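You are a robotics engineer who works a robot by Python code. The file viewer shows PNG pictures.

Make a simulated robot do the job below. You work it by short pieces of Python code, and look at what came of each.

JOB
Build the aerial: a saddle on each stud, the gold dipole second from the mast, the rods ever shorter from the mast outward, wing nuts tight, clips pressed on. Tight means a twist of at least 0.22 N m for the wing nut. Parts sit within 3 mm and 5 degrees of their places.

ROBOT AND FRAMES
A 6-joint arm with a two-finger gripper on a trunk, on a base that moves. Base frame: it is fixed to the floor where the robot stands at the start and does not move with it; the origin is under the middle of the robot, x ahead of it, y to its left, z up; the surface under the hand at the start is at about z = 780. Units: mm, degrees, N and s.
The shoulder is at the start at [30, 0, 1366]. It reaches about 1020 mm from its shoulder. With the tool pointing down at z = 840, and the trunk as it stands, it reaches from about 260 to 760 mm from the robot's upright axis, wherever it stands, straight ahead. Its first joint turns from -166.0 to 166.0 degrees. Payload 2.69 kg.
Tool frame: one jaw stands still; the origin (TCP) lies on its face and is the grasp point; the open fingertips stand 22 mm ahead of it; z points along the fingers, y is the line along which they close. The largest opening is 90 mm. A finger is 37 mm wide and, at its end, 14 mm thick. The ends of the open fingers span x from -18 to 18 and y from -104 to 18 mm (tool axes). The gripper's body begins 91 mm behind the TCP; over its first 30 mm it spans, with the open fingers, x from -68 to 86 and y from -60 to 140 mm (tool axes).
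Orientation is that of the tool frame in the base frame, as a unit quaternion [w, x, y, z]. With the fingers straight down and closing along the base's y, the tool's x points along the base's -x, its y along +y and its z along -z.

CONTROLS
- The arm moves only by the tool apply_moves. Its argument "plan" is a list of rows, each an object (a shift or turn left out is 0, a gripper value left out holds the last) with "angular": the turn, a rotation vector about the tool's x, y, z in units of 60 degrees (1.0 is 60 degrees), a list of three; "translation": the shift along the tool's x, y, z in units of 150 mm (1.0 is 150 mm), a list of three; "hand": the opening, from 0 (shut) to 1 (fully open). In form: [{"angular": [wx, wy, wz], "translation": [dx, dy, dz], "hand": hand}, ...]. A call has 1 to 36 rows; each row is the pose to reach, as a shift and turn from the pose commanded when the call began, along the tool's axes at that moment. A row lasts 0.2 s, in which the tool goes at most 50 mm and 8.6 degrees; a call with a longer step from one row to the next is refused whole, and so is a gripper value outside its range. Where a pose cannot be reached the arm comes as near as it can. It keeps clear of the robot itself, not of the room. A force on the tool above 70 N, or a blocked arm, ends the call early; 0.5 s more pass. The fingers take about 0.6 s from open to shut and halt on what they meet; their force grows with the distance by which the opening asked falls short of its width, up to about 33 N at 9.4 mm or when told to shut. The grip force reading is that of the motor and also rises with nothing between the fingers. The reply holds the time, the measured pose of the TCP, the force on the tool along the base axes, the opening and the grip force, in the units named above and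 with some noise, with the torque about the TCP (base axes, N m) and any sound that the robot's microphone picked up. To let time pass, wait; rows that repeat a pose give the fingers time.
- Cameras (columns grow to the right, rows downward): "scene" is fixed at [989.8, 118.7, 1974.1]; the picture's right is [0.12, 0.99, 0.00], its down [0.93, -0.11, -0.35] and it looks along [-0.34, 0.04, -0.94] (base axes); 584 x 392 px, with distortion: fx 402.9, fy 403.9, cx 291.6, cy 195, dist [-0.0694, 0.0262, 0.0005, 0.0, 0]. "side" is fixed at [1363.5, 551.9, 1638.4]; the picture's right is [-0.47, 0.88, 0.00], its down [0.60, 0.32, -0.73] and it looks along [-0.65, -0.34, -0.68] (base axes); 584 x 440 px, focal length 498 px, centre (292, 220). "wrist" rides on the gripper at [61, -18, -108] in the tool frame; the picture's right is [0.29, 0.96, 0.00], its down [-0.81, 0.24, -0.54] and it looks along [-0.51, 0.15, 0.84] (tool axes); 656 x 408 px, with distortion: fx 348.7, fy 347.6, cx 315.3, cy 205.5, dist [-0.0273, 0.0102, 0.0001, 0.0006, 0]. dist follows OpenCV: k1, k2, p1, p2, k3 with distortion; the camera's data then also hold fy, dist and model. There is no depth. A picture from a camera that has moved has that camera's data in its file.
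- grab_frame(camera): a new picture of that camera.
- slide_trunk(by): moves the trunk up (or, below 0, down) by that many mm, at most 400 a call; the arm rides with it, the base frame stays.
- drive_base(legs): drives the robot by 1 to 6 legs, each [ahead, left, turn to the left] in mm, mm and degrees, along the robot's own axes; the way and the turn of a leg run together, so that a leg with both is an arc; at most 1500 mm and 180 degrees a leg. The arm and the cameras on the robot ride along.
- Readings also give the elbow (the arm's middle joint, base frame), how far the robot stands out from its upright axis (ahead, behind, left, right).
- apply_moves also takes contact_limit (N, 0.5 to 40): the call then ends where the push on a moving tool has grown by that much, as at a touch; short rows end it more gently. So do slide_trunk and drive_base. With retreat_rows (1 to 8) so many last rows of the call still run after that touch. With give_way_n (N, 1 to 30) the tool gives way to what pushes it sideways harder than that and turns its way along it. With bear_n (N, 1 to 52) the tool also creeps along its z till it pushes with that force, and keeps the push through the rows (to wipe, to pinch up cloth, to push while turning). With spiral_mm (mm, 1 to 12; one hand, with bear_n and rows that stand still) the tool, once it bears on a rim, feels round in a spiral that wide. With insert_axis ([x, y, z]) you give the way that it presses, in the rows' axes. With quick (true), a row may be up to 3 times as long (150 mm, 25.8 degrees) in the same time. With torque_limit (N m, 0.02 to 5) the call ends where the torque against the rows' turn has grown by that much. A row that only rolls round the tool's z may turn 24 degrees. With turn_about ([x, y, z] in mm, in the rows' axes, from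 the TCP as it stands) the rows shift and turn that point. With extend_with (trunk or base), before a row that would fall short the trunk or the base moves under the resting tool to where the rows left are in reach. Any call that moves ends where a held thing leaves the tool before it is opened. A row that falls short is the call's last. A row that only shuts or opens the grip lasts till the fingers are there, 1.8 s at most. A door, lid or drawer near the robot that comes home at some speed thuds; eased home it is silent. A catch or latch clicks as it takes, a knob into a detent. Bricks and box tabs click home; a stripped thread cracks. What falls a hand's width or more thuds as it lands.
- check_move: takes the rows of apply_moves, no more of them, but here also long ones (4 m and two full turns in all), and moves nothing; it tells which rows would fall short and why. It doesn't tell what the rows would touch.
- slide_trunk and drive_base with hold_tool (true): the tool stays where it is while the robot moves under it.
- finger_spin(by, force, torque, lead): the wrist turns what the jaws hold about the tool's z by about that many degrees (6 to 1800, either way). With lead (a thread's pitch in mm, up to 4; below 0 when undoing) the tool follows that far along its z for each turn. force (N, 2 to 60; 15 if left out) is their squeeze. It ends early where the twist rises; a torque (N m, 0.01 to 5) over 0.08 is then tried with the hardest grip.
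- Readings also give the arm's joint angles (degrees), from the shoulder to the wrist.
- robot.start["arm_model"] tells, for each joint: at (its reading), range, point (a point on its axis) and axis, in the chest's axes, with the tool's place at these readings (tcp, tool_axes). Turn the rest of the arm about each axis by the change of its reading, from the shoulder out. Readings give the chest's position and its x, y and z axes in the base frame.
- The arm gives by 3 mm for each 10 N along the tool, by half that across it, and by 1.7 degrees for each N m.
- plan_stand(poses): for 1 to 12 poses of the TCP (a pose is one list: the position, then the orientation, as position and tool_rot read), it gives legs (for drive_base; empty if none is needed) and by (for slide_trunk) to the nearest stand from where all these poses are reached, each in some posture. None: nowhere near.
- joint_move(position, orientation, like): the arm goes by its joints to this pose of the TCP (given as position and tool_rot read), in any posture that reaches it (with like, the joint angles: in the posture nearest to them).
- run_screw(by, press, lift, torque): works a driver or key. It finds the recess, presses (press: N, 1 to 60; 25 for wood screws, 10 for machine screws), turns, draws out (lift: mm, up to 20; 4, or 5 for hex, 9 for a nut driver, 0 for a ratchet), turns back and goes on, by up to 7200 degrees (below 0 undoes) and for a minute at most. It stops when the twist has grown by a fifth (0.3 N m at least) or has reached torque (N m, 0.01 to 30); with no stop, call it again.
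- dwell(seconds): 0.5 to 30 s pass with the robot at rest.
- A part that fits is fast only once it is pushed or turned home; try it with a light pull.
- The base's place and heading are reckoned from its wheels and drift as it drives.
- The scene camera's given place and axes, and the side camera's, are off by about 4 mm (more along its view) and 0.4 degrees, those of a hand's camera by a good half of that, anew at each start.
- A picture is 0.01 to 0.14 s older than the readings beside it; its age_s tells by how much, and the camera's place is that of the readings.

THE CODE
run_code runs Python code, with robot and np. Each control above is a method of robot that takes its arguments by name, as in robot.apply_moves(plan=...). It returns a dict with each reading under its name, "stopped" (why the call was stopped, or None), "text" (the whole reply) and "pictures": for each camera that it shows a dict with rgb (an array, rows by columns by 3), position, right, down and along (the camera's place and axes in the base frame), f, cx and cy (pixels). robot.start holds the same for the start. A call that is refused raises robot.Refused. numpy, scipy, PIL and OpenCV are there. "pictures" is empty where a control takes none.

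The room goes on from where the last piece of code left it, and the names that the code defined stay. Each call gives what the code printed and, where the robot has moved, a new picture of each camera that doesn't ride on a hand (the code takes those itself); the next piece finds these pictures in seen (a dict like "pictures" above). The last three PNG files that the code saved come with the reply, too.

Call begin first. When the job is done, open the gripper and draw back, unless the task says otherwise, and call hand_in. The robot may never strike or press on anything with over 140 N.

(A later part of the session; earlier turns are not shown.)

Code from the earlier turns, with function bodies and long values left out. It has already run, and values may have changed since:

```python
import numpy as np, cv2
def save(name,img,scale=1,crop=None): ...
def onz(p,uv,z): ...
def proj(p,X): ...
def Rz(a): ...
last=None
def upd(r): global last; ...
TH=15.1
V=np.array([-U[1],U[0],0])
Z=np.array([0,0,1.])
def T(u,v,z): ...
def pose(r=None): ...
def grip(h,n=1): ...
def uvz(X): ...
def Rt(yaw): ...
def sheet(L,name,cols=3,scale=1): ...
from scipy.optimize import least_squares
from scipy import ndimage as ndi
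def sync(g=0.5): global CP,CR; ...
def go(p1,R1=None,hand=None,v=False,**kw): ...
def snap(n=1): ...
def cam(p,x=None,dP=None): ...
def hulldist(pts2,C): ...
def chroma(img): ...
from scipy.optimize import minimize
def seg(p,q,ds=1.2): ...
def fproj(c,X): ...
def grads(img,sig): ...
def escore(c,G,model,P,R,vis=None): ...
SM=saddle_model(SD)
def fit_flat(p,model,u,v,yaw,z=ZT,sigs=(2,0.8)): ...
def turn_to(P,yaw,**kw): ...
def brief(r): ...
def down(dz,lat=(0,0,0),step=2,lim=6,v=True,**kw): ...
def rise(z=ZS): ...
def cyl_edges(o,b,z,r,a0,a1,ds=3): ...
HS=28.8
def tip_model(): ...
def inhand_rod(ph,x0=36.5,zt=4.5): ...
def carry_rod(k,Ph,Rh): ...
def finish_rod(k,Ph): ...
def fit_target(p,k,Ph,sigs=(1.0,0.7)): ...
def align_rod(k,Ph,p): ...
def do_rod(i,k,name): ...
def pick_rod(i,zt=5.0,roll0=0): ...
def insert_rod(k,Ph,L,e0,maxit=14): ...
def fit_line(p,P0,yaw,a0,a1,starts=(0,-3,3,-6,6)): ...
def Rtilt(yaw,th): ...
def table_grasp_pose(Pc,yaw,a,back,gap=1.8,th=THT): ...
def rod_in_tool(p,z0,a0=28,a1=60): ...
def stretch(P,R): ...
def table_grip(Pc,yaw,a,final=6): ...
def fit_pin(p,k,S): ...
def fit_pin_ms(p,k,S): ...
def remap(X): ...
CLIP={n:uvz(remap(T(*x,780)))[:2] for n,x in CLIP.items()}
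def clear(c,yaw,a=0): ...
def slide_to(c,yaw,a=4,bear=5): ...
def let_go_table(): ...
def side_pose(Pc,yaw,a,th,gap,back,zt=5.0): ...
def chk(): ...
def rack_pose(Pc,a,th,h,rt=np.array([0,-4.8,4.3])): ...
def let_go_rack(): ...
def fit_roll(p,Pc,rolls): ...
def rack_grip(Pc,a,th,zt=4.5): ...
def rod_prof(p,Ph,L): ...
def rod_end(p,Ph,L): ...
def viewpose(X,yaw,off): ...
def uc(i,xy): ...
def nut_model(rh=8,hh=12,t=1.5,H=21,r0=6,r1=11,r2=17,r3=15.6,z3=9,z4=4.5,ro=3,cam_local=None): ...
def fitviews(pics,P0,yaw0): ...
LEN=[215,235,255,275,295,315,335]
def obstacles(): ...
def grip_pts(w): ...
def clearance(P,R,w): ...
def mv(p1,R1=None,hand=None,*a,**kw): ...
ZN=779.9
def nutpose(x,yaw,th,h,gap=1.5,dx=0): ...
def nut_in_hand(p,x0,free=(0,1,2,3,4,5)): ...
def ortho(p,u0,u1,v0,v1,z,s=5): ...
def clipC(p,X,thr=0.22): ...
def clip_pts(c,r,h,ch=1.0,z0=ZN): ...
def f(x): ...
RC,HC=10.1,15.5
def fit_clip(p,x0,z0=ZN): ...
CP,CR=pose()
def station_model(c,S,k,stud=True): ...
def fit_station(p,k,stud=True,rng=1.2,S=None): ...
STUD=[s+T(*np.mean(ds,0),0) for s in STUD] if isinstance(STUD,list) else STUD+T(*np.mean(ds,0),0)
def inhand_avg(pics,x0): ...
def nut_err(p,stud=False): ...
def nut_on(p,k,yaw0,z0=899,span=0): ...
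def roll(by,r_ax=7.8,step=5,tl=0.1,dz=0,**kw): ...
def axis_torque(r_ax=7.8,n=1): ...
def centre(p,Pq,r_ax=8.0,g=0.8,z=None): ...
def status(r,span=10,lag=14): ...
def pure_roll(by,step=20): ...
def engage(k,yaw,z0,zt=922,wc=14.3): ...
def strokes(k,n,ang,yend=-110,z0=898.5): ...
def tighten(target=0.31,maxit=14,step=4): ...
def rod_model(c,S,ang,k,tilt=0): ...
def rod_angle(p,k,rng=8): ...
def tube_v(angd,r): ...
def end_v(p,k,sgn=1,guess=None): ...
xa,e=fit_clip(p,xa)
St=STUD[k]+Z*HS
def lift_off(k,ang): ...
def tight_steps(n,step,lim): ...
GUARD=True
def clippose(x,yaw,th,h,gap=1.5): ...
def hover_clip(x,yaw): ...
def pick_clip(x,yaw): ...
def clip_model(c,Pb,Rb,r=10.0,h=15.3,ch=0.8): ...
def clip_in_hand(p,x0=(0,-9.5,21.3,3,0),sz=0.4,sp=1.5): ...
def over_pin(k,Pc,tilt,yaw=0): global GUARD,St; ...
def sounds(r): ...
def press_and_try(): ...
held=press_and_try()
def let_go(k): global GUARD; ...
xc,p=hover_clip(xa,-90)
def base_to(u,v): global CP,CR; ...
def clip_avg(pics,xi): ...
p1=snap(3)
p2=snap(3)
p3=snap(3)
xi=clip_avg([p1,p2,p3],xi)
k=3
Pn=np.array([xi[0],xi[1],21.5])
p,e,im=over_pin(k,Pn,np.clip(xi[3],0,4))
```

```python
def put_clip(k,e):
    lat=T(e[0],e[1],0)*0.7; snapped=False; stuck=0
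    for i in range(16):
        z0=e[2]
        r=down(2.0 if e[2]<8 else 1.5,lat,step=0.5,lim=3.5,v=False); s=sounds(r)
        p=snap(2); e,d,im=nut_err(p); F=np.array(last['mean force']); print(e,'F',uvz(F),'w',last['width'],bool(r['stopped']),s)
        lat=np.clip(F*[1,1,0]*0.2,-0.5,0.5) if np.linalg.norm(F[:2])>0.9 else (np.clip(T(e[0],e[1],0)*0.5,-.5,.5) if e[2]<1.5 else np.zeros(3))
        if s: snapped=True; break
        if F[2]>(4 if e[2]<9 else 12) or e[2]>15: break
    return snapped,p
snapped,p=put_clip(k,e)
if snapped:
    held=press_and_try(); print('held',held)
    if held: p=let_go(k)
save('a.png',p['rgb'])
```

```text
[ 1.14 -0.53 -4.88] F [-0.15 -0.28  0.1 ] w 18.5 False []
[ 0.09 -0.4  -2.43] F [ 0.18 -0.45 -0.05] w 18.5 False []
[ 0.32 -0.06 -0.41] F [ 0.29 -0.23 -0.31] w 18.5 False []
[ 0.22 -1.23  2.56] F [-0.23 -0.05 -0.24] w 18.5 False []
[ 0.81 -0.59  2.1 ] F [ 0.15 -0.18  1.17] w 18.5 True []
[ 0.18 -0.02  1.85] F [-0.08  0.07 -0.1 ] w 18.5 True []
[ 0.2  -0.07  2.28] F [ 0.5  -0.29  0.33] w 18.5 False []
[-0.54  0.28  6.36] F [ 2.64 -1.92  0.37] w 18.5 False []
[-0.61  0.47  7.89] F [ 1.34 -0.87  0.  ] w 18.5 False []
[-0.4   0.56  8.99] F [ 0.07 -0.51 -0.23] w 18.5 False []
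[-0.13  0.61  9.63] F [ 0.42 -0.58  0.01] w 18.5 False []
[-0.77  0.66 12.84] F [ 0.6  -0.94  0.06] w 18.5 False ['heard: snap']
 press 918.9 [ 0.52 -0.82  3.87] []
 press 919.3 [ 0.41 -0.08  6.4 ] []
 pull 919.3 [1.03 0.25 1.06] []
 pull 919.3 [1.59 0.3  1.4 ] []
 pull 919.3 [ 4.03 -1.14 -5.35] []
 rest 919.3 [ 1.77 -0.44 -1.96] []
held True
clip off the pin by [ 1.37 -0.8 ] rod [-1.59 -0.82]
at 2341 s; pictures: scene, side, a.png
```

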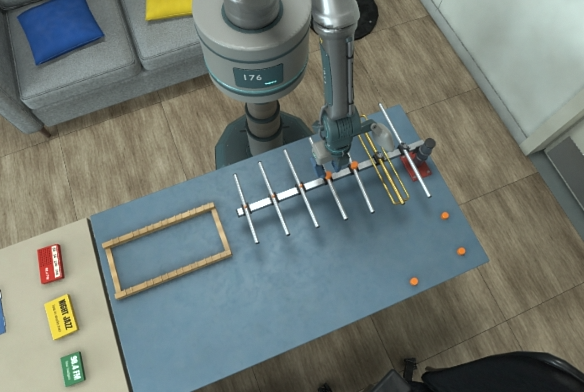

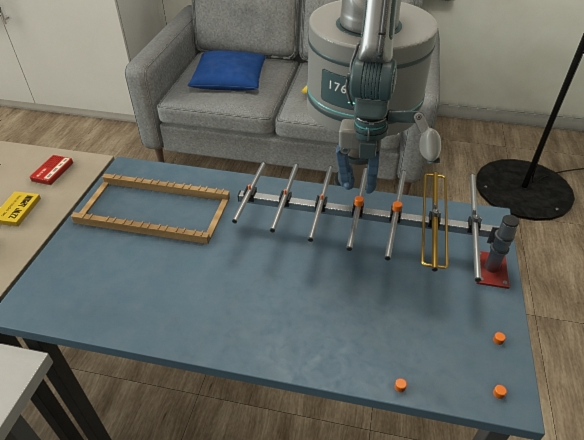

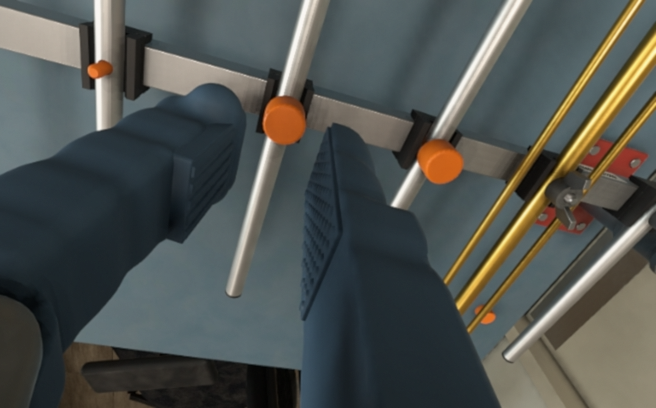

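```python
dd=STUD[3]-STUD[2]-T(0,85,0.2); print('map shift',uvz(dd))
rise(990); base_to(243,187)
xc,p=hover_clip(CLIP['e'],-60)
xi,im,p=pick_clip(xc,-60)
save('a.png',im)
```

```text
map shift [ 1.04 -2.25  0.  ]
base [239.21 184.45] -0.7 None []
clip [936.71 440.54] 0.43
clip [937.36 441.34] 0.55
t=2360.7 uvz=(948.1,446.8,801.8) Fuvz=(0.0,-0.2,0.1) M=[-0.01, 0.02, 0.0] w=26.3 g=0.1 clip bottom in tool [ -0.33 -14.41  21.01]
t=2362.9 uvz=(947.3,445.5,803.5) Fuvz=(-0.2,0.0,0.1) M=[-0.02, 0.03, -0.01] w=18.5 g=32.6
in hand [ 0.35 -9.67 20.93  2.71  2.52] 5.525377213092311 t=2364.7 uvz=(948.5,446.1,808.8) Fuvz=(-0.0,-0.1,-0.1) M=[-0.02, 0.06, 0.02] w=18.5 g=33.0
at 2365 s; pictures: scene, side, a.png
```

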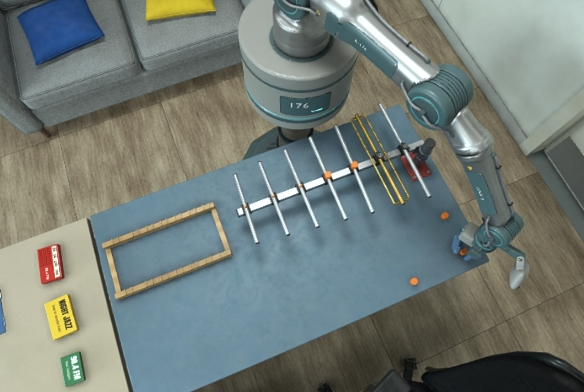

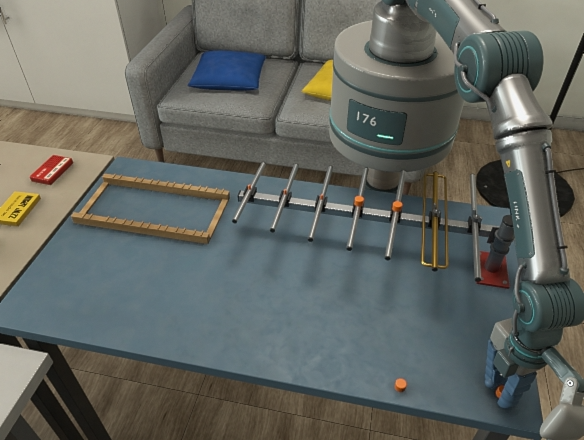

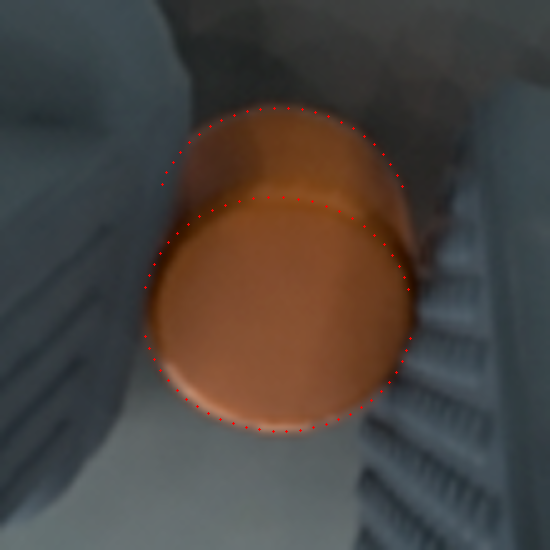

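```python
def over_pin(k,Pc,tilt,yaw=0):
    global St,GUARD,STUD
    St=STUD[k]+Z*HS; GUARD=True
    P,R=viewpose(St,yaw,(24,-9,62)); turn_to(P*[1,1,0]+Z*985,yaw); go(P,R)
    p=snap(3); c=cam(p)
    lab,n=ndi.label((chroma(p['rgb'])>0.33)&(np.arange(408)[:,None]<115)); uv0=proj(c,STUD[k]+Z*23)
    cs=[np.array(ndi.center_of_mass(lab==i))[::-1] for i in range(1,n+1) if 60<(lab==i).sum()<700]
    cc=min(cs,key=lambda q:np.linalg.norm(q-uv0)); sh=(onz(c,cc,STUD[k][2]+23)-STUD[k])*[1,1,0]; print('coarse shift',uvz(sh)); assert np.linalg.norm(sh)<9
    for j in range(7): STUD[j]=STUD[j]+sh
    d,sc,im0=fit_station(p,k); d2,e2=fit_pin(p,k,STUD[k]); print('station',d,round(sc,2),'pin',d2,round(e2,2),last['joint angles'])
    assert np.linalg.norm(d-d2)<1.6
    STUD[k]=STUD[k]+T(*((d+d2)/2),0); St=STUD[k]+Z*HS
    GUARD=False
    R=Rtilt(yaw,-tilt); P=St-R@Pc
    go(P+Z*25,R); go(P+Z*5,R); p=snap(3); e,d,im=nut_err(p); print('to go',e,d,last['joint angles'])
    return p,e,np.hstack([im0,im])
mv(CP*[1,1,0]+Z*900,step=20); mv(CP*[1,1,0]+Z*990,Rt(-60)); p1=snap(3)
mv(T(800,150,990),Rt(-30)); p2=snap(3)
turn_to(T(700,-100,990),0); p3=snap(3)
xi=clip_avg([p1,p2,p3],xi)
k=0; Pn=np.array([xi[0],xi[1],21.5])
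p,e,im=over_pin(k,Pn,np.clip(xi[3],0,4))
save('a.png',im)
```

```text
in hand [[-0.3, -10.1, 21.6, 5.6, 2.1], [-0.3, -9.8, 21.6, 3.9, -1.1], [-0.2, -9.8, 21.5, 3.7, -0.7]]
coarse shift [-1.59 -2.77  0.  ]
station [0.33 0.11] 6.74 pin [-0.07  0.02] 0.28 [23.3, 43.5, 0.0, 120.5, 0.6, 15.8, -40.1]
to go [ 0.51  0.43 -4.08] [0.45 0.5 ] [27.1, 48.1, 0.0, 120.5, 10.8, 14.0, -53.8]
at 2380 s; pictures: scene, side, a.png
```

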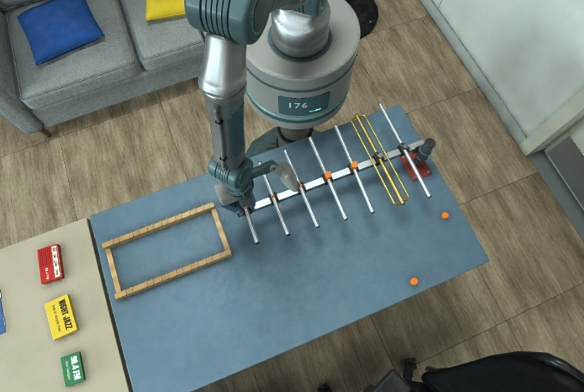

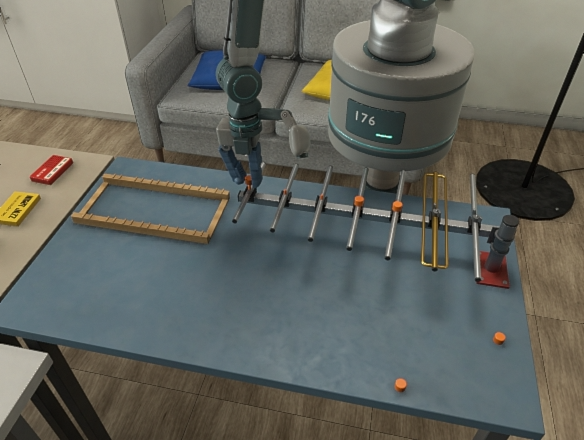

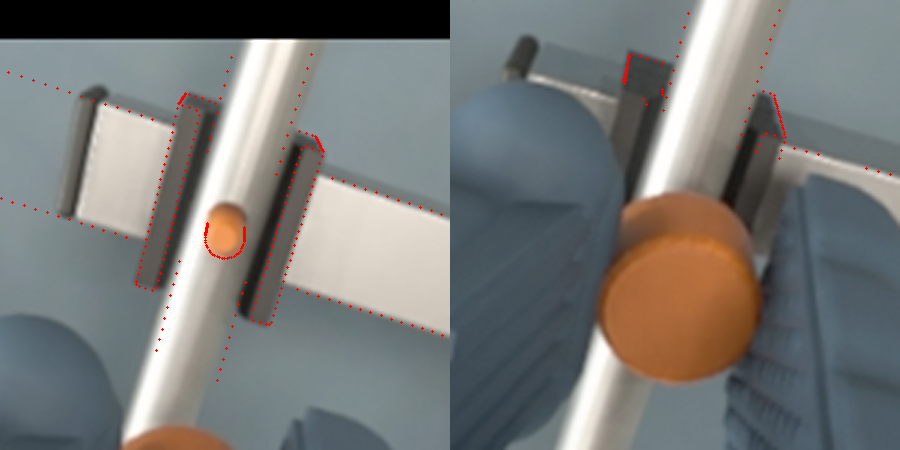

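```python
snapped,p=put_clip(k,e)
if snapped:
    held=press_and_try(); print('held',held)
    if held: p=let_go(k)
save('a.png',p['rgb'])
```

```text
[ 0.51 -0.4  -3.17] F [ 0.18  0.06 -0.04] w 18.5 False []
[ 0.87 -1.1  -0.81] F [-0.04  0.22  0.2 ] w 18.5 False []
[ 0.17 -0.91  1.42] F [-0.22  0.08  0.14] w 18.5 False []
[-0.47  0.14  1.91] F [-0.12 -0.53  0.13] w 18.5 False []
[-0.24  0.91  4.  ] F [-0.89 -1.17  0.5 ] w 18.5 False []
[0.35 0.61 5.92] F [ 1.13 -2.09 -0.21] w 18.5 False []
[-0.02  2.3   9.02] F [1.03 1.03 0.17] w 18.5 False []
[-0.44  1.65 10.47] F [-1.83 -2.09  0.15] w 18.5 False []
[-0.5   1.92 12.73] F [-0.57 -1.11 -2.12] w 18.5 True ['heard: snap']
 press 919.1 [-1.45 -0.64  3.94] []
 press 919.0 [0.43 2.25 6.58] []
 pull 919.0 [1.25 2.67 3.55] []
 pull 918.9 [ 2.9  -0.97  0.33] []
 pull 919.0 [ 3.04 -1.63 -5.15] []
 rest 919.3 [ 4.71  1.56 -1.97] []
held True
clip off the pin by [ 1.2  -0.49] rod [-3.07 -0.06]
at 2409 s; pictures: scene, side, a.png
```

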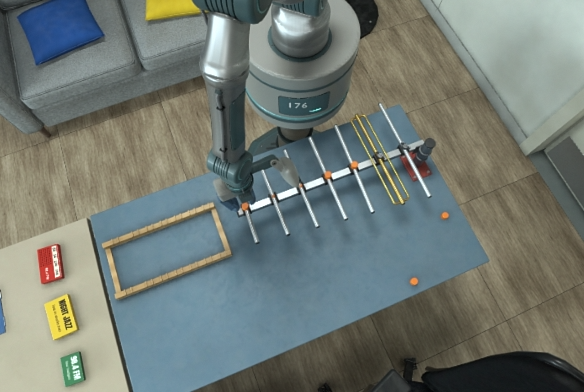

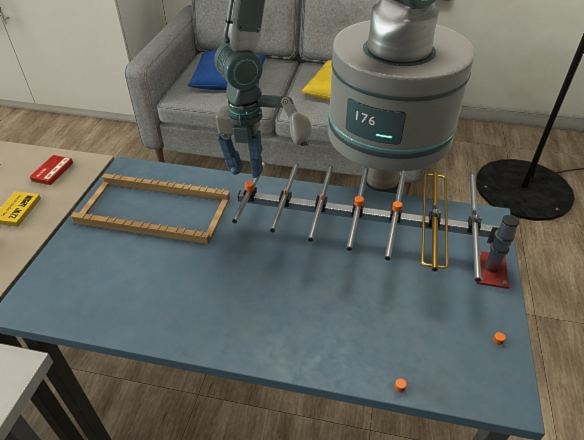

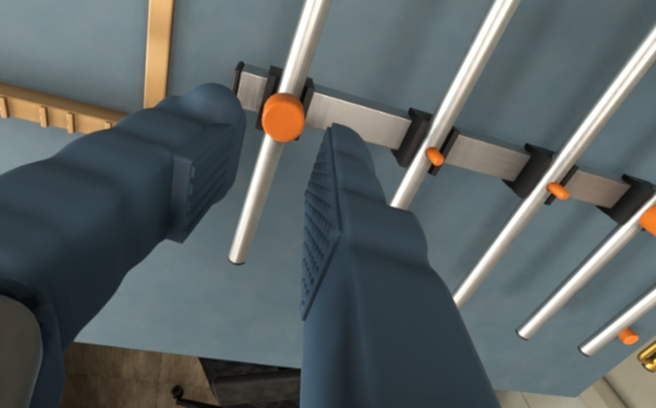

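```python
sc_=seen['side']; sn=seen['scene']
for xy in((477,186),(573,190),(524,160),(524,218)): print('lamp base edge xy',onz(sc_,xy,15).round())
rise(990); mv(T(750,0,990),Rt(-30))
xc,p=hover_clip(CLIP['c']+[2,-3],-60)
xi,im,p=pick_clip(xc,-60)
save('a.png',im)
```

```text
lamp base edge xy [-852.  465.   15.]
lamp base edge xy [-1048.   906.    15.]
lamp base edge xy [-1201.   642.    15.]
lamp base edge xy [-711.  719.   15.]
clip [961.33 263.1 ] 0.41
clip [961.21 263.27] 0.46
t=2428.7 uvz=(972.2,267.5,802.8) Fuvz=(-0.1,-0.1,0.2) M=[-0.01, 0.01, 0.01] w=25.7 g=0.1 clip bottom in tool [  0.17 -14.57  21.55]
Traceback (most recent call last):
  File "code168", line 5, in <module>
    xi,im,p=pick_clip(xc,-60)
            ~~~~~~~~~^^^^^^^^
  File "code157", line 22, in pick_clip
    assert abs(cb[0])<2.5 and -14.5<cb[1]<-9.7 and p['P'][2]<803.3
           ^^^^^^^^^^^^^^^^^^^^^^^^^^^^^^^^^^^^^^^^^^^^^^^^^^^^^^^
AssertionError
at 2429 s; pictures: scene, side
```

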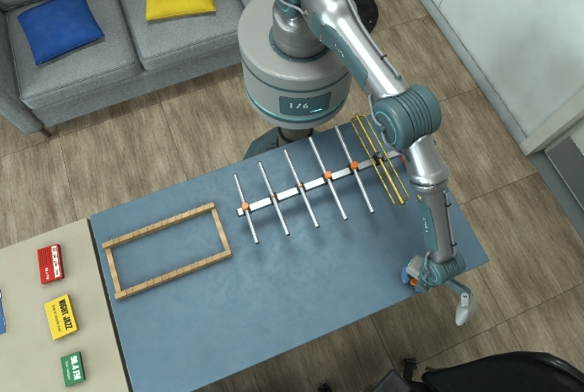

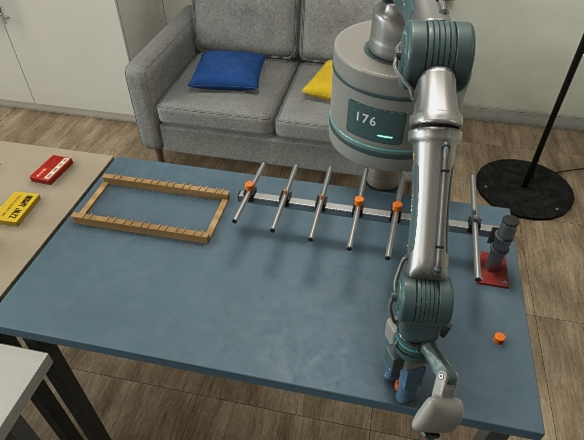

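```python
r=down(-0.8,-Rt(-60)[:,1]*2.0,step=0.4,lim=4,v=False)
for i in range(4):
    r=down(0.9,step=0.4,lim=2,v=False); p=snap(2)
    if last['mean force'][2]>0.6: break
x,e=fit_clip(p,xc); cb=p['R'].T@(T(*x,ZN)-p['P']); print(brief(last),'clip bottom in tool',cb)
assert abs(cb[0])<2.5 and -15.2<cb[1]<-9.7 and p['P'][2]<803.3
for w in(22,16,10): r=grip(w/90)
r=mv(CP+Z*6,step=1.5)
p=snap(3); xi,e,im=clip_in_hand(p,(cb[0],-10,21.0,3,0)); print('in hand',xi,e,brief(last)); save('b.png',im)
assert 17.5<last['width']<19.5
mv(CP*[1,1,0]+Z*900,step=20); mv(CP*[1,1,0]+Z*990,Rt(-60)); p1=snap(3)
base_to(140,200); p2=snap(3)
turn_to(T(700,0,990),0); p3=snap(3)
xi=clip_avg([p1,p2,p3],xi)
k=1; Pn=np.array([xi[0],xi[1],21.5])
p,e,im=over_pin(k,Pn,np.clip(xi[3],0,4))
save('a.png',im)
```

```text
t=2431.0 uvz=(971.6,266.5,801.9) Fuvz=(-0.0,0.9,1.0) M=[0.04, 0.04, 0.04] w=25.7 g=0.1 clip bottom in tool [  0.19 -12.18  21.59]
in hand [ 0.81 -9.95 21.04  4.35  2.76] 5.660743074684139 t=2434.2 uvz=(971.2,265.9,807.4) Fuvz=(0.2,0.2,0.3) M=[-0.01, -0.03, 0.04] w=18.0 g=33.0
base [141.58 200.34] -0.5 None []
in hand [[0.4, -9.7, 21.5, 2.5, 1.7], [0.2, -9.7, 21.6, 3.8, -2.9], [0.3, -9.9, 21.4, 4.4, -2.4]]
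coarse shift [ 1.19 -1.21  0.  ]
station [ 0.21 -0.14] 7.94 pin [0.03 0.07] 0.22 [10.2, 46.3, 0.0, 112.0, 0.3, 21.6, -26.2]
to go [ 0.74  0.77 -5.62] [0.71 0.44] [13.3, 50.2, 0.0, 113.0, 11.0, 18.9, -39.6]
at 2449 s; pictures: scene, side, b.png, a.png
```

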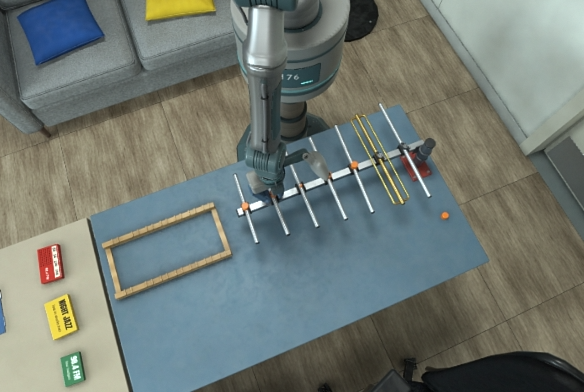

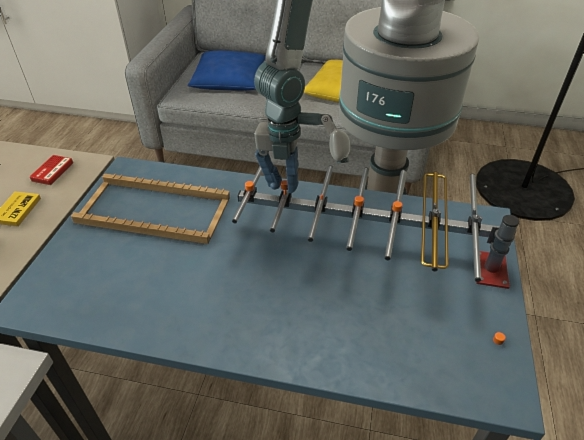

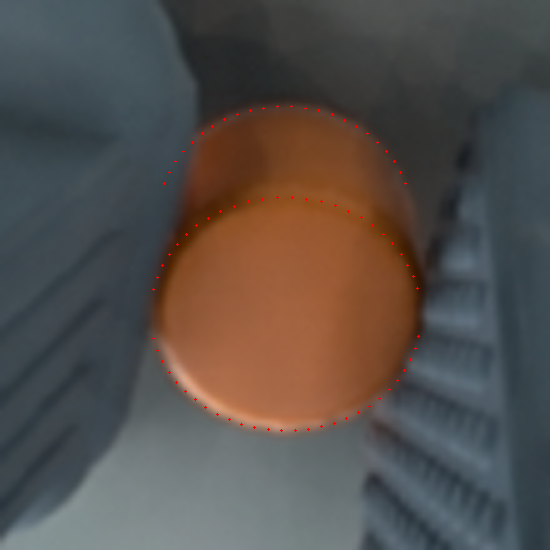

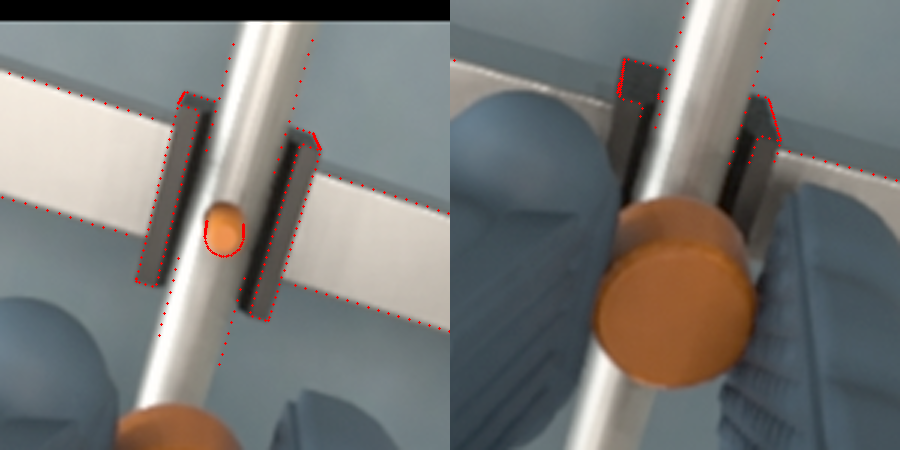

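```python
snapped,p=put_clip(k,e)
held=False
if snapped:
    held=press_and_try(); print('held',held)
    if held: p=let_go(k)
save('a.png',p['rgb'])
if held:
    rise(990); mv(T(760,250,990),Rt(-40))
    xc,p=hover_clip(CLIP['d']+[3,-3],-60); save('b.png',p['rgb'])
```

```text
[-1.08 -0.46 -3.32] F [-0.18  0.04  0.12] w 18.0 False []
[-1.05  0.62 -0.25] F [ 0.01 -0.11  0.04] w 18.0 False []
[-0.95 -0.54  1.93] F [-0.25 -0.11 -0.34] w 18.0 False []
[-0.82 -0.15  4.11] F [-0.7  -1.09 -0.57] w 18.0 False []
[-0.5  -0.15  5.85] F [-0.48 -1.64  0.65] w 18.0 False []
[-0.66 -0.01  8.41] F [-0.58 -1.13  0.51] w 18.0 False []
[-0.65  0.39  8.96] F [0.17 0.09 0.04] w 18.0 False []
[-0.51  0.59  9.94] F [0.05 0.46 0.43] w 18.0 False []
[-0.59  0.31 12.26] F [-0.29  1.81  0.34] w 18.0 False ['heard: snap']
 press 919.1 [-1.71 -0.52  3.15] []
 press 919.6 [-1.61  2.23  8.58] []
 pull 919.6 [-1.85 -0.11  3.34] []
 pull 919.7 [-2.03 -1.27  0.59] []
 pull 919.2 [ 0.23  1.5  -2.48] []
 pull 919.2 [-0.33  2.09 -6.14] []
 rest 919.3 [-1.78 -1.07 -1.99] []
held True
clip off the pin by [1.63 1.33] rod [-1.22  1.38]
clip [818.9 449.6] 0.59
at 2488 s; pictures: scene, side, a.png, b.png
```

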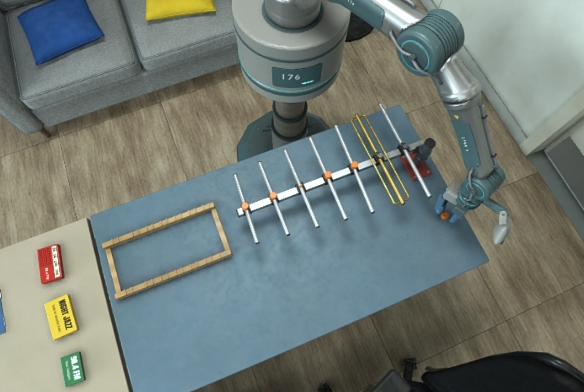

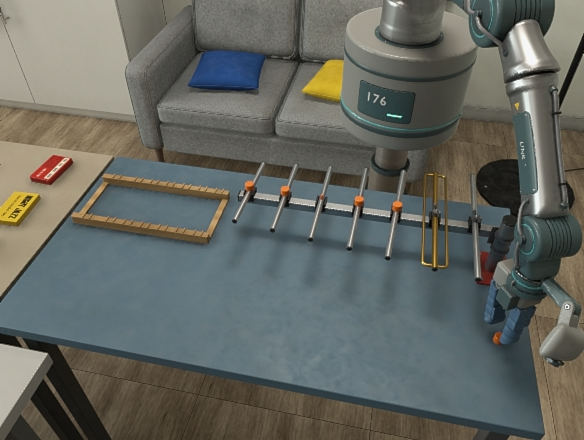

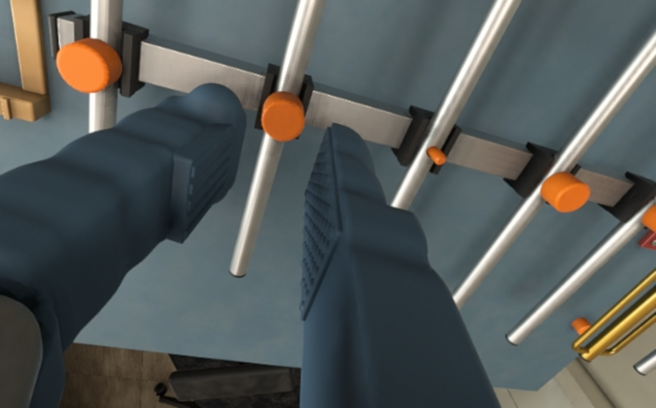

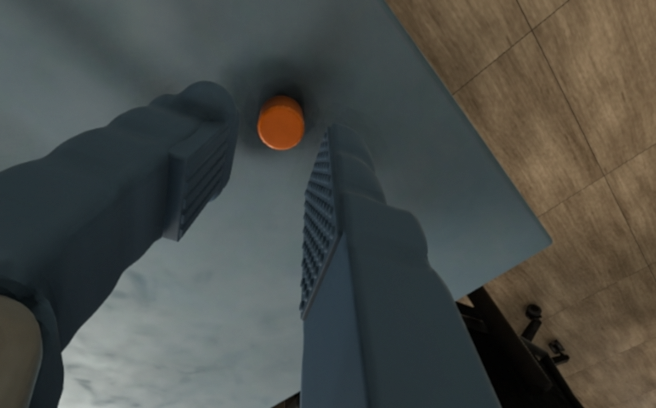

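```python
xi,im,p=pick_clip(xc,-60); save('b.png',im)
assert 17.5<last['width']<19.5
mv(CP*[1,1,0]+Z*900,step=20); mv(CP*[1,1,0]+Z*990,Rt(-60)); p1=snap(3)
mv(T(780,250,990),Rt(-30)); p2=snap(3)
turn_to(T(700,60,990),0); p3=snap(3)
xi=clip_avg([p1,p2,p3],xi)
k=2; Pn=np.array([xi[0],xi[1],21.5])
p,e,im=over_pin(k,Pn,np.clip(xi[3],0,4))
save('a.png',im)
```

```text
clip [820.15 449.49] 0.9
t=2497.5 uvz=(829.0,454.2,802.1) Fuvz=(-0.1,0.1,0.4) M=[-0.02, -0.01, -0.06] w=25.7 g=0.1 clip bottom in tool [  0.2  -13.13  21.36]
t=2499.6 uvz=(829.0,454.0,802.1) Fuvz=(-0.0,0.2,0.5) M=[0.0, -0.01, -0.03] w=18.0 g=33.2
in hand [  0.27 -10.06  21.02   5.56   3.35] 5.483964776406797 t=2501.1 uvz=(829.5,455.1,808.6) Fuvz=(0.3,0.0,-0.3) M=[-0.03, -0.03, 0.01] w=18.0 g=33.5
in hand [[-0.4, -9.7, 21.5, 4.5, -2.8], [-0.4, -9.8, 21.7, 4.9, -1.0], [-0.4, -9.7, 21.6, 4.5, -1.3]]
coarse shift [-0.59 -0.04  0.  ]
station [ 0.15 -0.36] 7.82 pin [0.01 0.18] 0.34 [0.8, 44.3, 0.0, 117.8, 0.0, 17.5, -16.6]
to go [ 0.54  0.84 -4.73] [0.77 0.06] [4.0, 48.3, 0.0, 119.4, 16.3, 13.9, -35.7]
at 2515 s; pictures: scene, side, b.png, a.png
```

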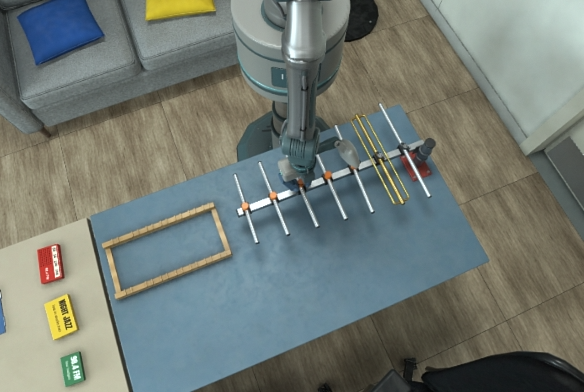

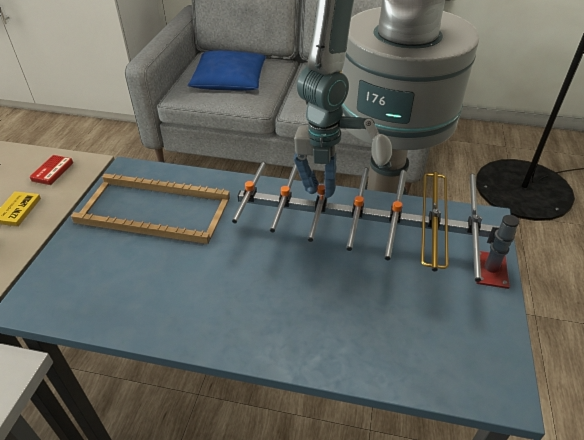

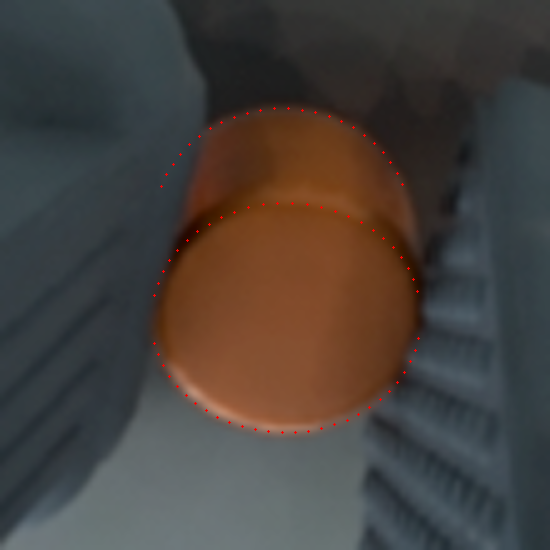

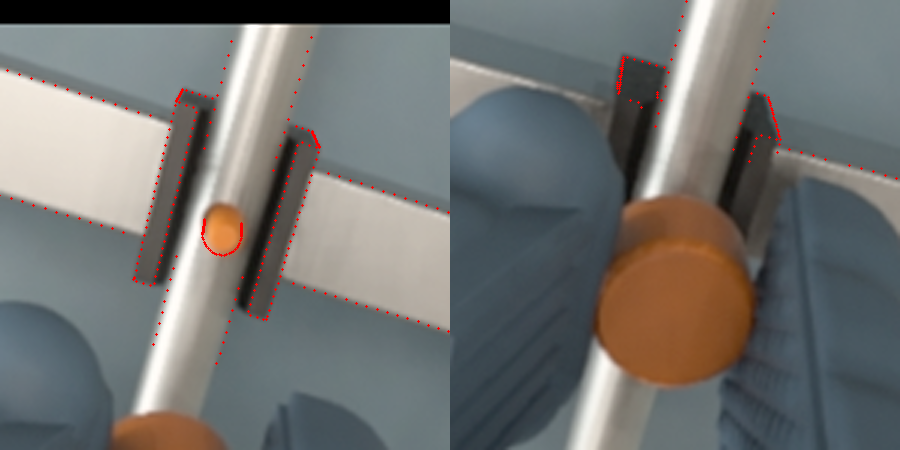

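```python
snapped,p=put_clip(k,e)
held=False
if snapped:
    held=press_and_try(); print('held',held)
    if held: p=let_go(k)
save('a.png',p['rgb'])
```

```text
[ 0.17  0.15 -2.53] F [ 0.23 -0.12  0.03] w 18.0 False []
[-0.1   0.09 -0.42] F [-0.02  0.37  0.11] w 18.0 False []
[-0.13  0.23  0.55] F [ 0.1  -0.34 -0.54] w 18.0 False []
[-0.32  0.25  2.63] F [ 0.11  0.25 -0.14] w 18.0 False []
[-0.63  0.1   5.42] F [0.13 0.18 0.21] w 18.0 False []
[-0.47 -0.06  7.63] F [ 0.71  0.33 -0.42] w 17.7 False []
[-0.19  0.02  9.41] F [ 2.33 -0.23  0.35] w 18.4 False []
[-0.12  0.19  9.97] F [0.72 0.21 0.19] w 18.4 False []
[-0.7   0.1  12.31] F [ 0.02 -1.11 -1.27] w 18.4 False ['heard: snap']
 press 919.4 [-1.56 -2.59  3.03] []
 press 919.3 [-0.33  0.16  6.19] []
 pull 919.3 [ 0.21 -0.18  3.09] []
 pull 919.4 [ 0.75 -0.04 -2.83] []
 pull 919.4 [ 0.41  0.1  -2.76] []
 pull 919.4 [ 0.33  0.17 -6.09] []
 rest 919.4 [ 0.42  0.1  -5.8 ] []
held True
clip off the pin by [1.35 0.33] rod [-0.65  0.6 ]
at 2545 s; pictures: scene, side, a.png
```

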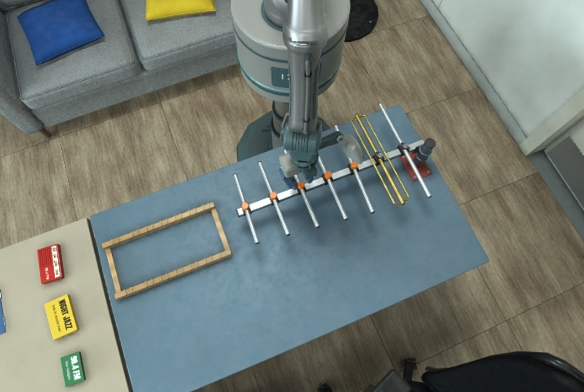

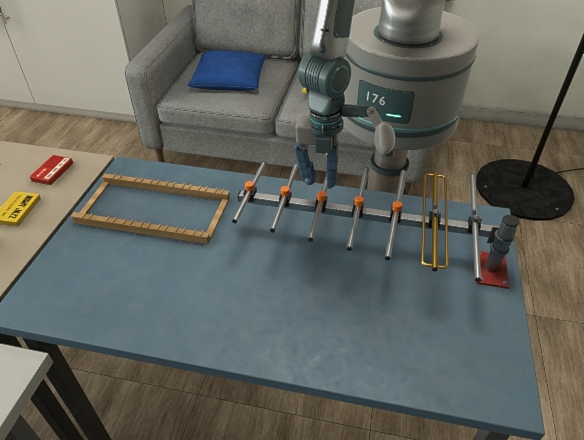

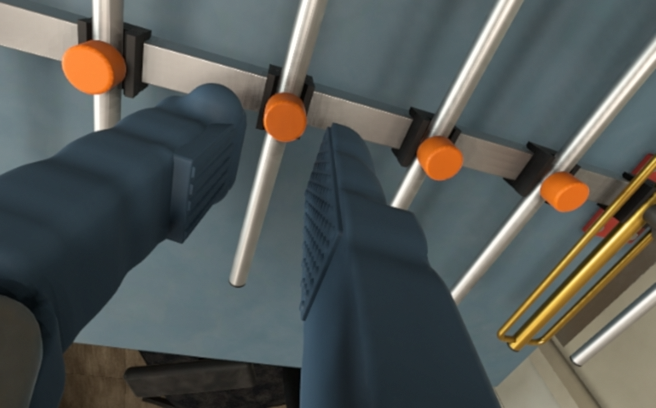

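```python
rise(990); SV=[]
for k in range(7):
    P,R=viewpose(STUD[k]+Z*10,-90,(28,-14,115))
    if k==0: turn_to(P,-90)
    go(P,R,hand=1.0); SV.append(snap(3))
sheet(SV,'a.png',2)
def survey(p,k):
    c=cam(p); G=grads(p['rgb'],0.8)
    def inim(X):
        uv=fproj(c,X); ok=(uv[:,0]>3)&(uv[:,0]<652)&(uv[:,1]>3)&(uv[:,1]<404)
        ok&=~((uv[:,0]>295)&(uv[:,0]<385+(uv[:,1]-120)*0.45)&(uv[:,1]>118))&~((uv[:,0]<45)&(uv[:,1]>35)); return ok
    # boom
    def sb(x):
        Rb=Rz(TH+x[1]); S=STUD[k]+T(x[0],0,0)
        E=np.vstack([seg((s*9.9,85*j+31,0),(s*9.9,85*j+54,0),2) for s in(1,-1) for j in range(-4,1) if 0<=k+j<6]+[seg((s*9.9,14,0),(s*9.9,28,0),2) for s in(1,-1)])
        ok=inim(S+E[:,:3]@Rb.T); return escore(c,G,([],E[ok]),S,Rb,np.ones(ok.sum(),bool))
    def sr(x):
        Rb=Rz(TH+x[1]); S=STUD[k]+T(0,x[0],10.4); o=Rb.T@(c['position']-S); L=LEN[k]/2-8
        E=np.vstack([cyl_edges(o,0,0,5.0,a0,a1,3) for a0,a1 in((-L,-20),(20,L))]); ok=inim(S+E[:,:3]@Rb.T)
        return escore(c,G,([],E[ok]),S,Rb,np.ones(ok.sum(),bool))
    out=[]
    for f,ra,rb in((sb,np.arange(-3,3.1,.5),np.arange(-1.5,1.6,.5)),(sr,np.arange(-5,5.1,.5),np.arange(-7,7.1,.5))):
        _,a,b=max((f((a,b)),a,b) for a in ra for b in rb)
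        o=minimize(lambda x:-f(x),[a,b],method='Nelder-Mead',options=dict(initial_simplex=[[a,b],[a+.3,b],[a,b+.3]],xatol=0.02,fatol=1e-4)); out.append(np.r_[o.x,-o.fun])
    return out
for k,p in enumerate(SV):
    b,r_=survey(p,k); xs,sc=fit_flat(p,SM,uvz(STUD[k])[0]+b[0],uvz(STUD[k])[1]+r_[0],r_[1]/2,z=STUD[k][2]-10,sigs=(1.0,0.7))
    print(k,'boom',b,'rod',r_,'saddle',xs[2].round(1))
```

```text
0 boom [1.05 1.94 9.03] rod [-0.36 -3.25  6.55] saddle -2.3
1 boom [1.63 0.03 7.97] rod [-0.89 -1.34  6.59] saddle -1.1
2 boom [ 1.49 -0.16  8.48] rod [-0.41 -1.2   6.4 ] saddle -0.7
3 boom [-0.27 -0.13  7.96] rod [ 2.24 -1.84  6.34] saddle -1.0
4 boom [ 2.2  -0.12  7.79] rod [-0.95 -3.84  6.04] saddle -2.7
5 boom [ 1.9 -0.1  7.9] rod [-0.24 -0.37  6.86] saddle -0.1
6 boom [ 2.96 -0.17  8.24] rod [-0.64 -1.36  6.11] saddle -0.6
at 2564 s; pictures: scene, side, a.png
```

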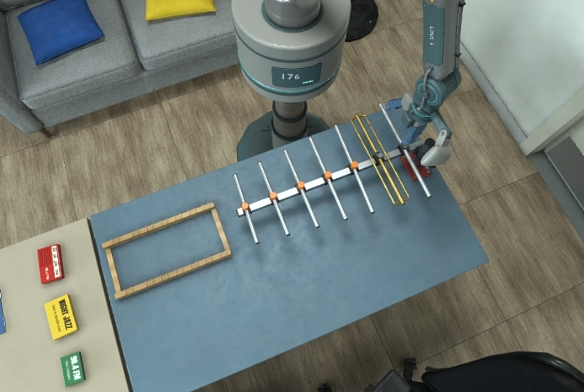

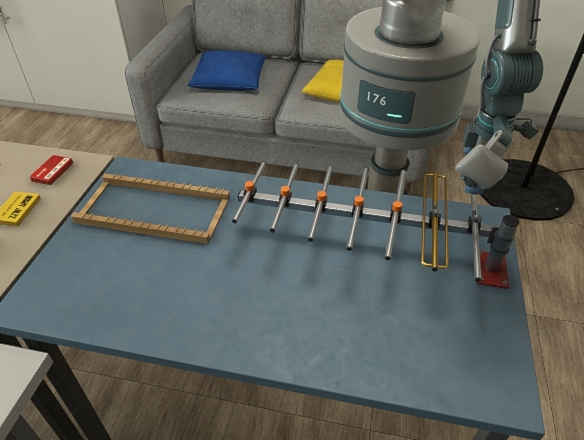

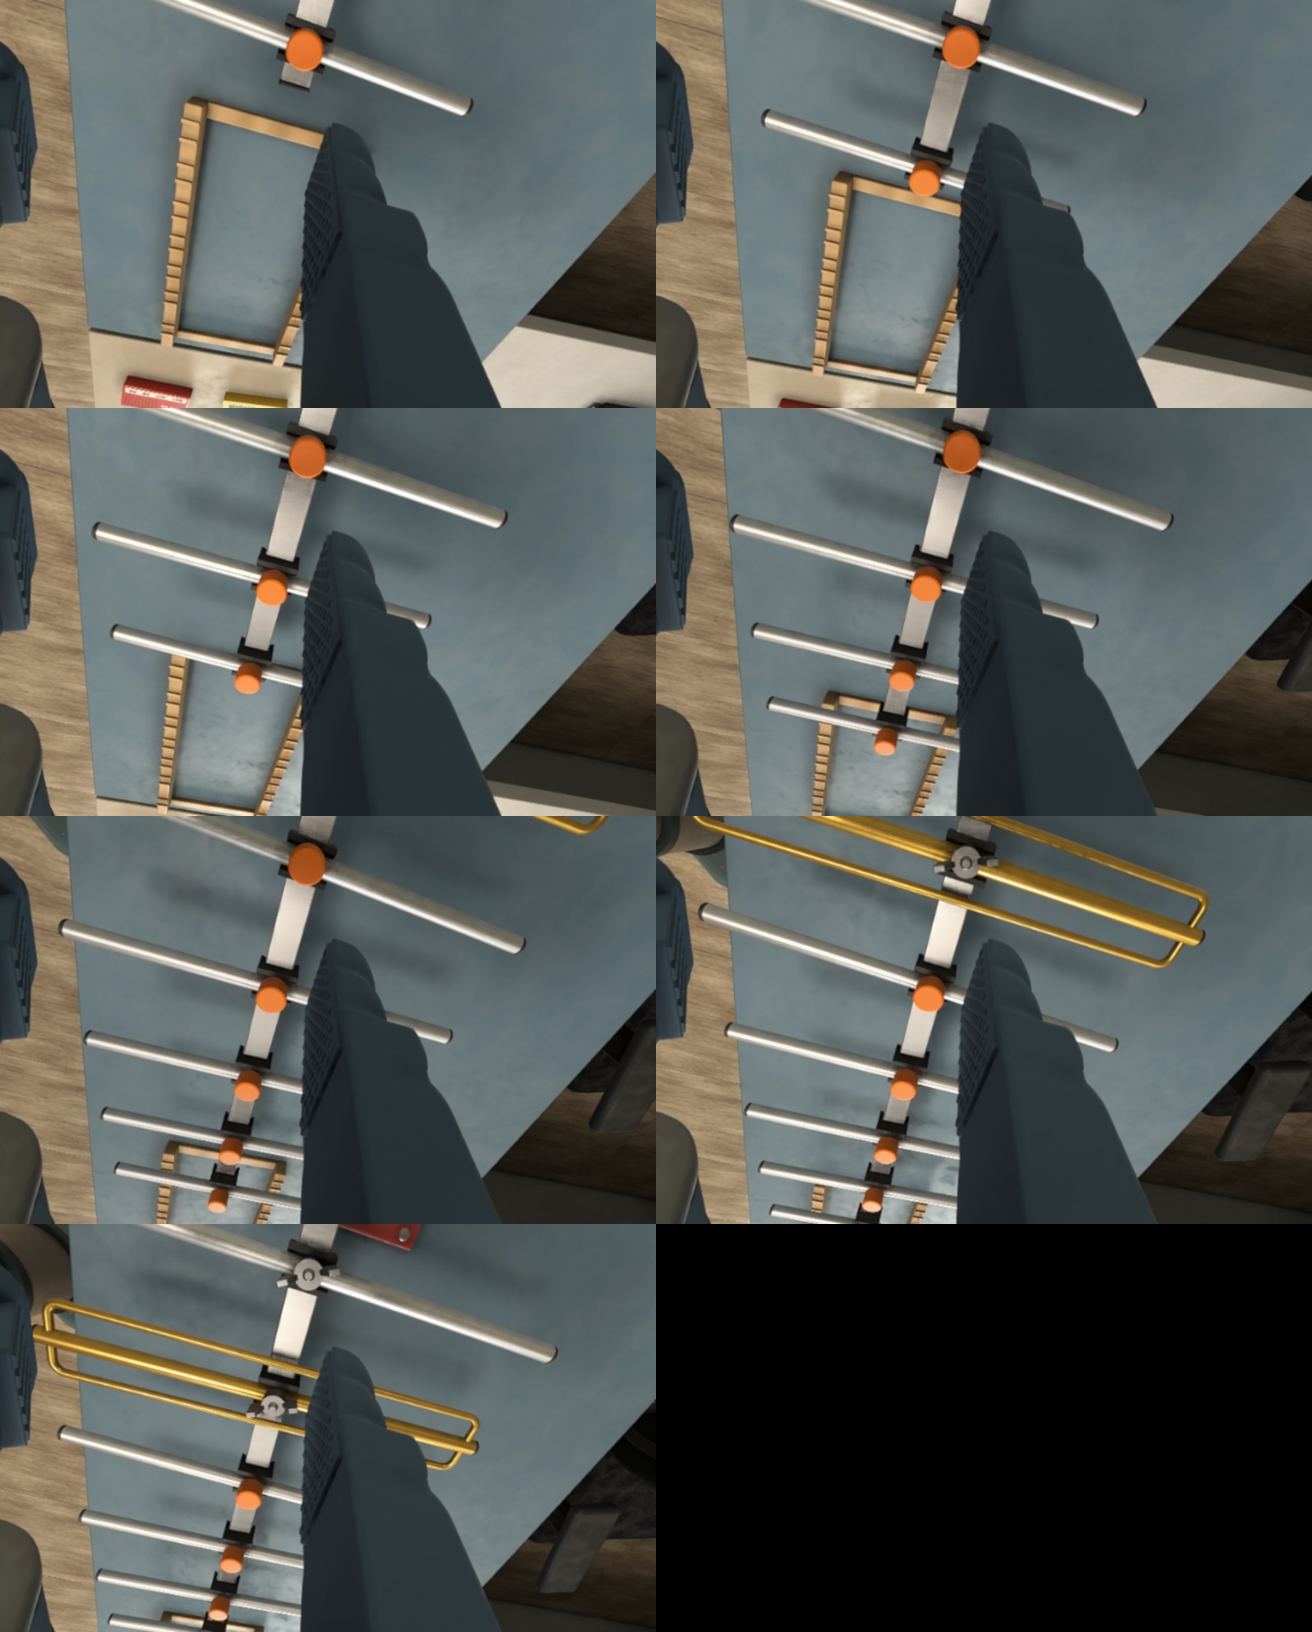

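```python
for k,p in enumerate(SV):
    b,r_=survey(p,k); STUD[k]=STUD[k]+T(b[0],r_[0],0)
def square(k,a0,goal=-0.1):
    global GUARD
    R=Rt(-90); rr=LEN[k]/2-32; su,sv,_=uvz(STUD[k])
    v_start=sv+(rr+12)*np.tan(np.radians(a0))-5-18.5-4; v_end=sv+(rr+8)*np.tan(np.radians(goal))-5-18.5
    GUARD=True; rise(985); go(T(su+rr,v_start,985),R,hand=0); go(T(su+rr,v_start,945)); GUARD=False
    r=mv(T(su+rr,v_start,909.5),step=4,contact_limit=4); assert not r['stopped']
    for i in range(14):
        p=snap(1); v=uvz(p['P'])[1]
        if v>v_end-0.5 or abs(uvz(last['mean force'])[1])>2.5: break
        r=mv(CP+V*min(2.0,v_end-v),step=0.5,contact_limit=4)
        if sounds(r): print(sounds(r)); break
    print('pushed to',round(v-v_end,1),'F',uvz(last['mean force'])); pp=p
    mv(CP-V*4,step=1,contact_limit=5); r=mv(CP*[1,1,0]+Z*985,step=8,contact_limit=5); assert not r['stopped']; sync(1); GUARD=True
    P,R=viewpose(STUD[k]+Z*10,-90,(28,-14,115)); go(P,R,hand=1.0); SV[k]=p=snap(3)
    b,r_=survey(p,k); xs,sc=fit_flat(p,SM,uvz(STUD[k])[0]+b[0],uvz(STUD[k])[1]+r_[0],r_[1]/2,z=STUD[k][2]-10,sigs=(1.0,0.7))
    print(k,'boom',b,'rod',r_,'saddle',xs[2].round(1)); return pp,p
pp,p=square(4,-3.84)
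save('a.png',pp['rgb']); save('b.png',p['rgb'])
```

```text
pushed to 0.7 F [-0.15 -0.23  0.09]
4 boom [ 0.42 -0.13  7.88] rod [ 0.41 -1.42  6.22] saddle -2.0
at 2589 s; pictures: scene, side, a.png, b.png
```

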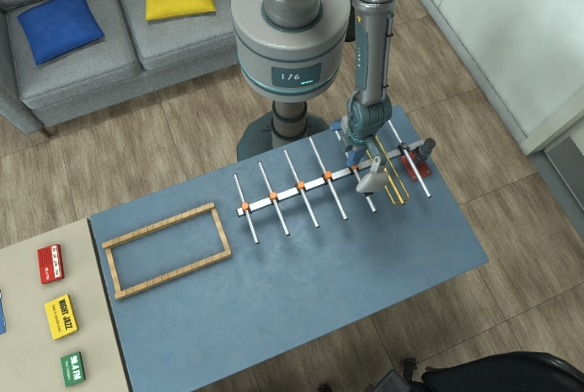

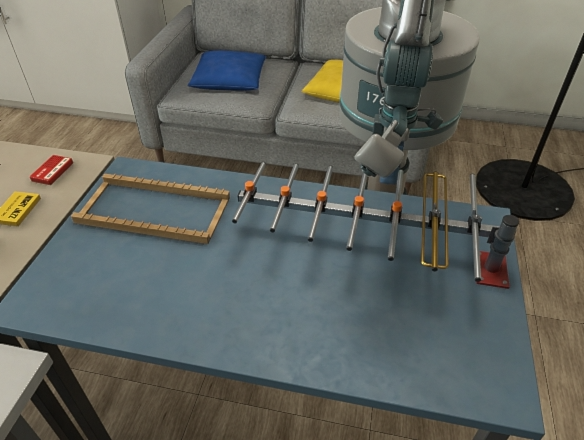

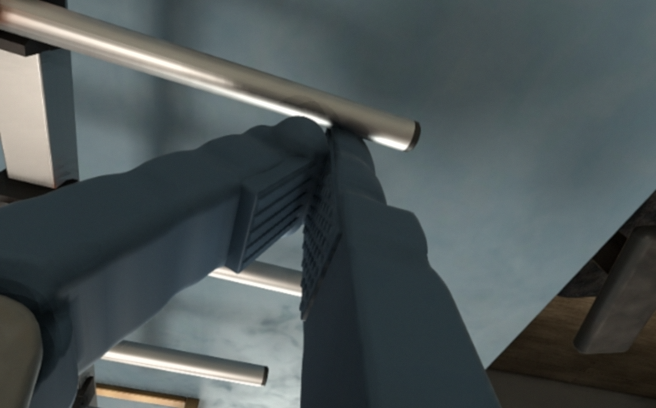

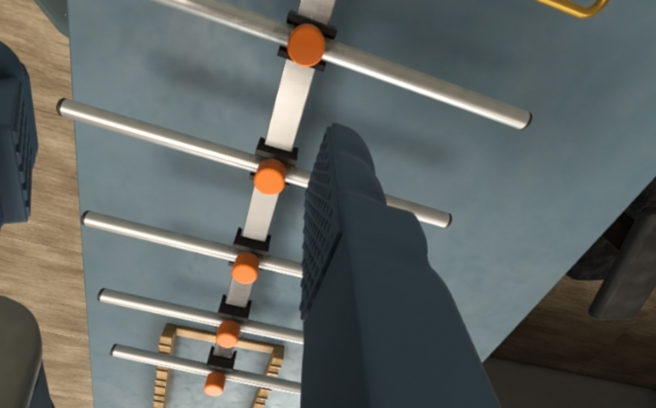

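```python
for k,a0 in((4,-1.42),(3,-1.84),(2,-1.2),(1,-1.34),(0,-3.25)):
    pp,p=square(k,a0,goal=1.1)
save('a.png',p['rgb'])
```

```text
pushed to 0.1 F [ 0.24 -0.21  0.02]
4 boom [ 0.19 -0.14  7.87] rod [-0.21 -0.75  6.16] saddle -1.5
pushed to 0.8 F [0.03 0.55 0.07]
3 boom [ 0.2  -0.06  8.2 ] rod [-0.15  0.16  6.23] saddle -0.4
pushed to 0.4 F [ 0.18  0.16 -0.27]
2 boom [-0.39 -0.07  8.35] rod [ 0.63 -0.6   6.48] saddle -0.4
pushed to -0.4 F [ 0.02 -0.37 -0.09]
1 boom [-0.28  0.38  7.65] rod [-0.07 -1.2   6.61] saddle -0.8
pushed to -0.4 F [ 0.34 -0.43  0.26]
0 boom [0.15 1.33 9.  ] rod [ 0.02 -2.    6.67] saddle -2.1
at 2697 s; pictures: scene, side, a.png
```

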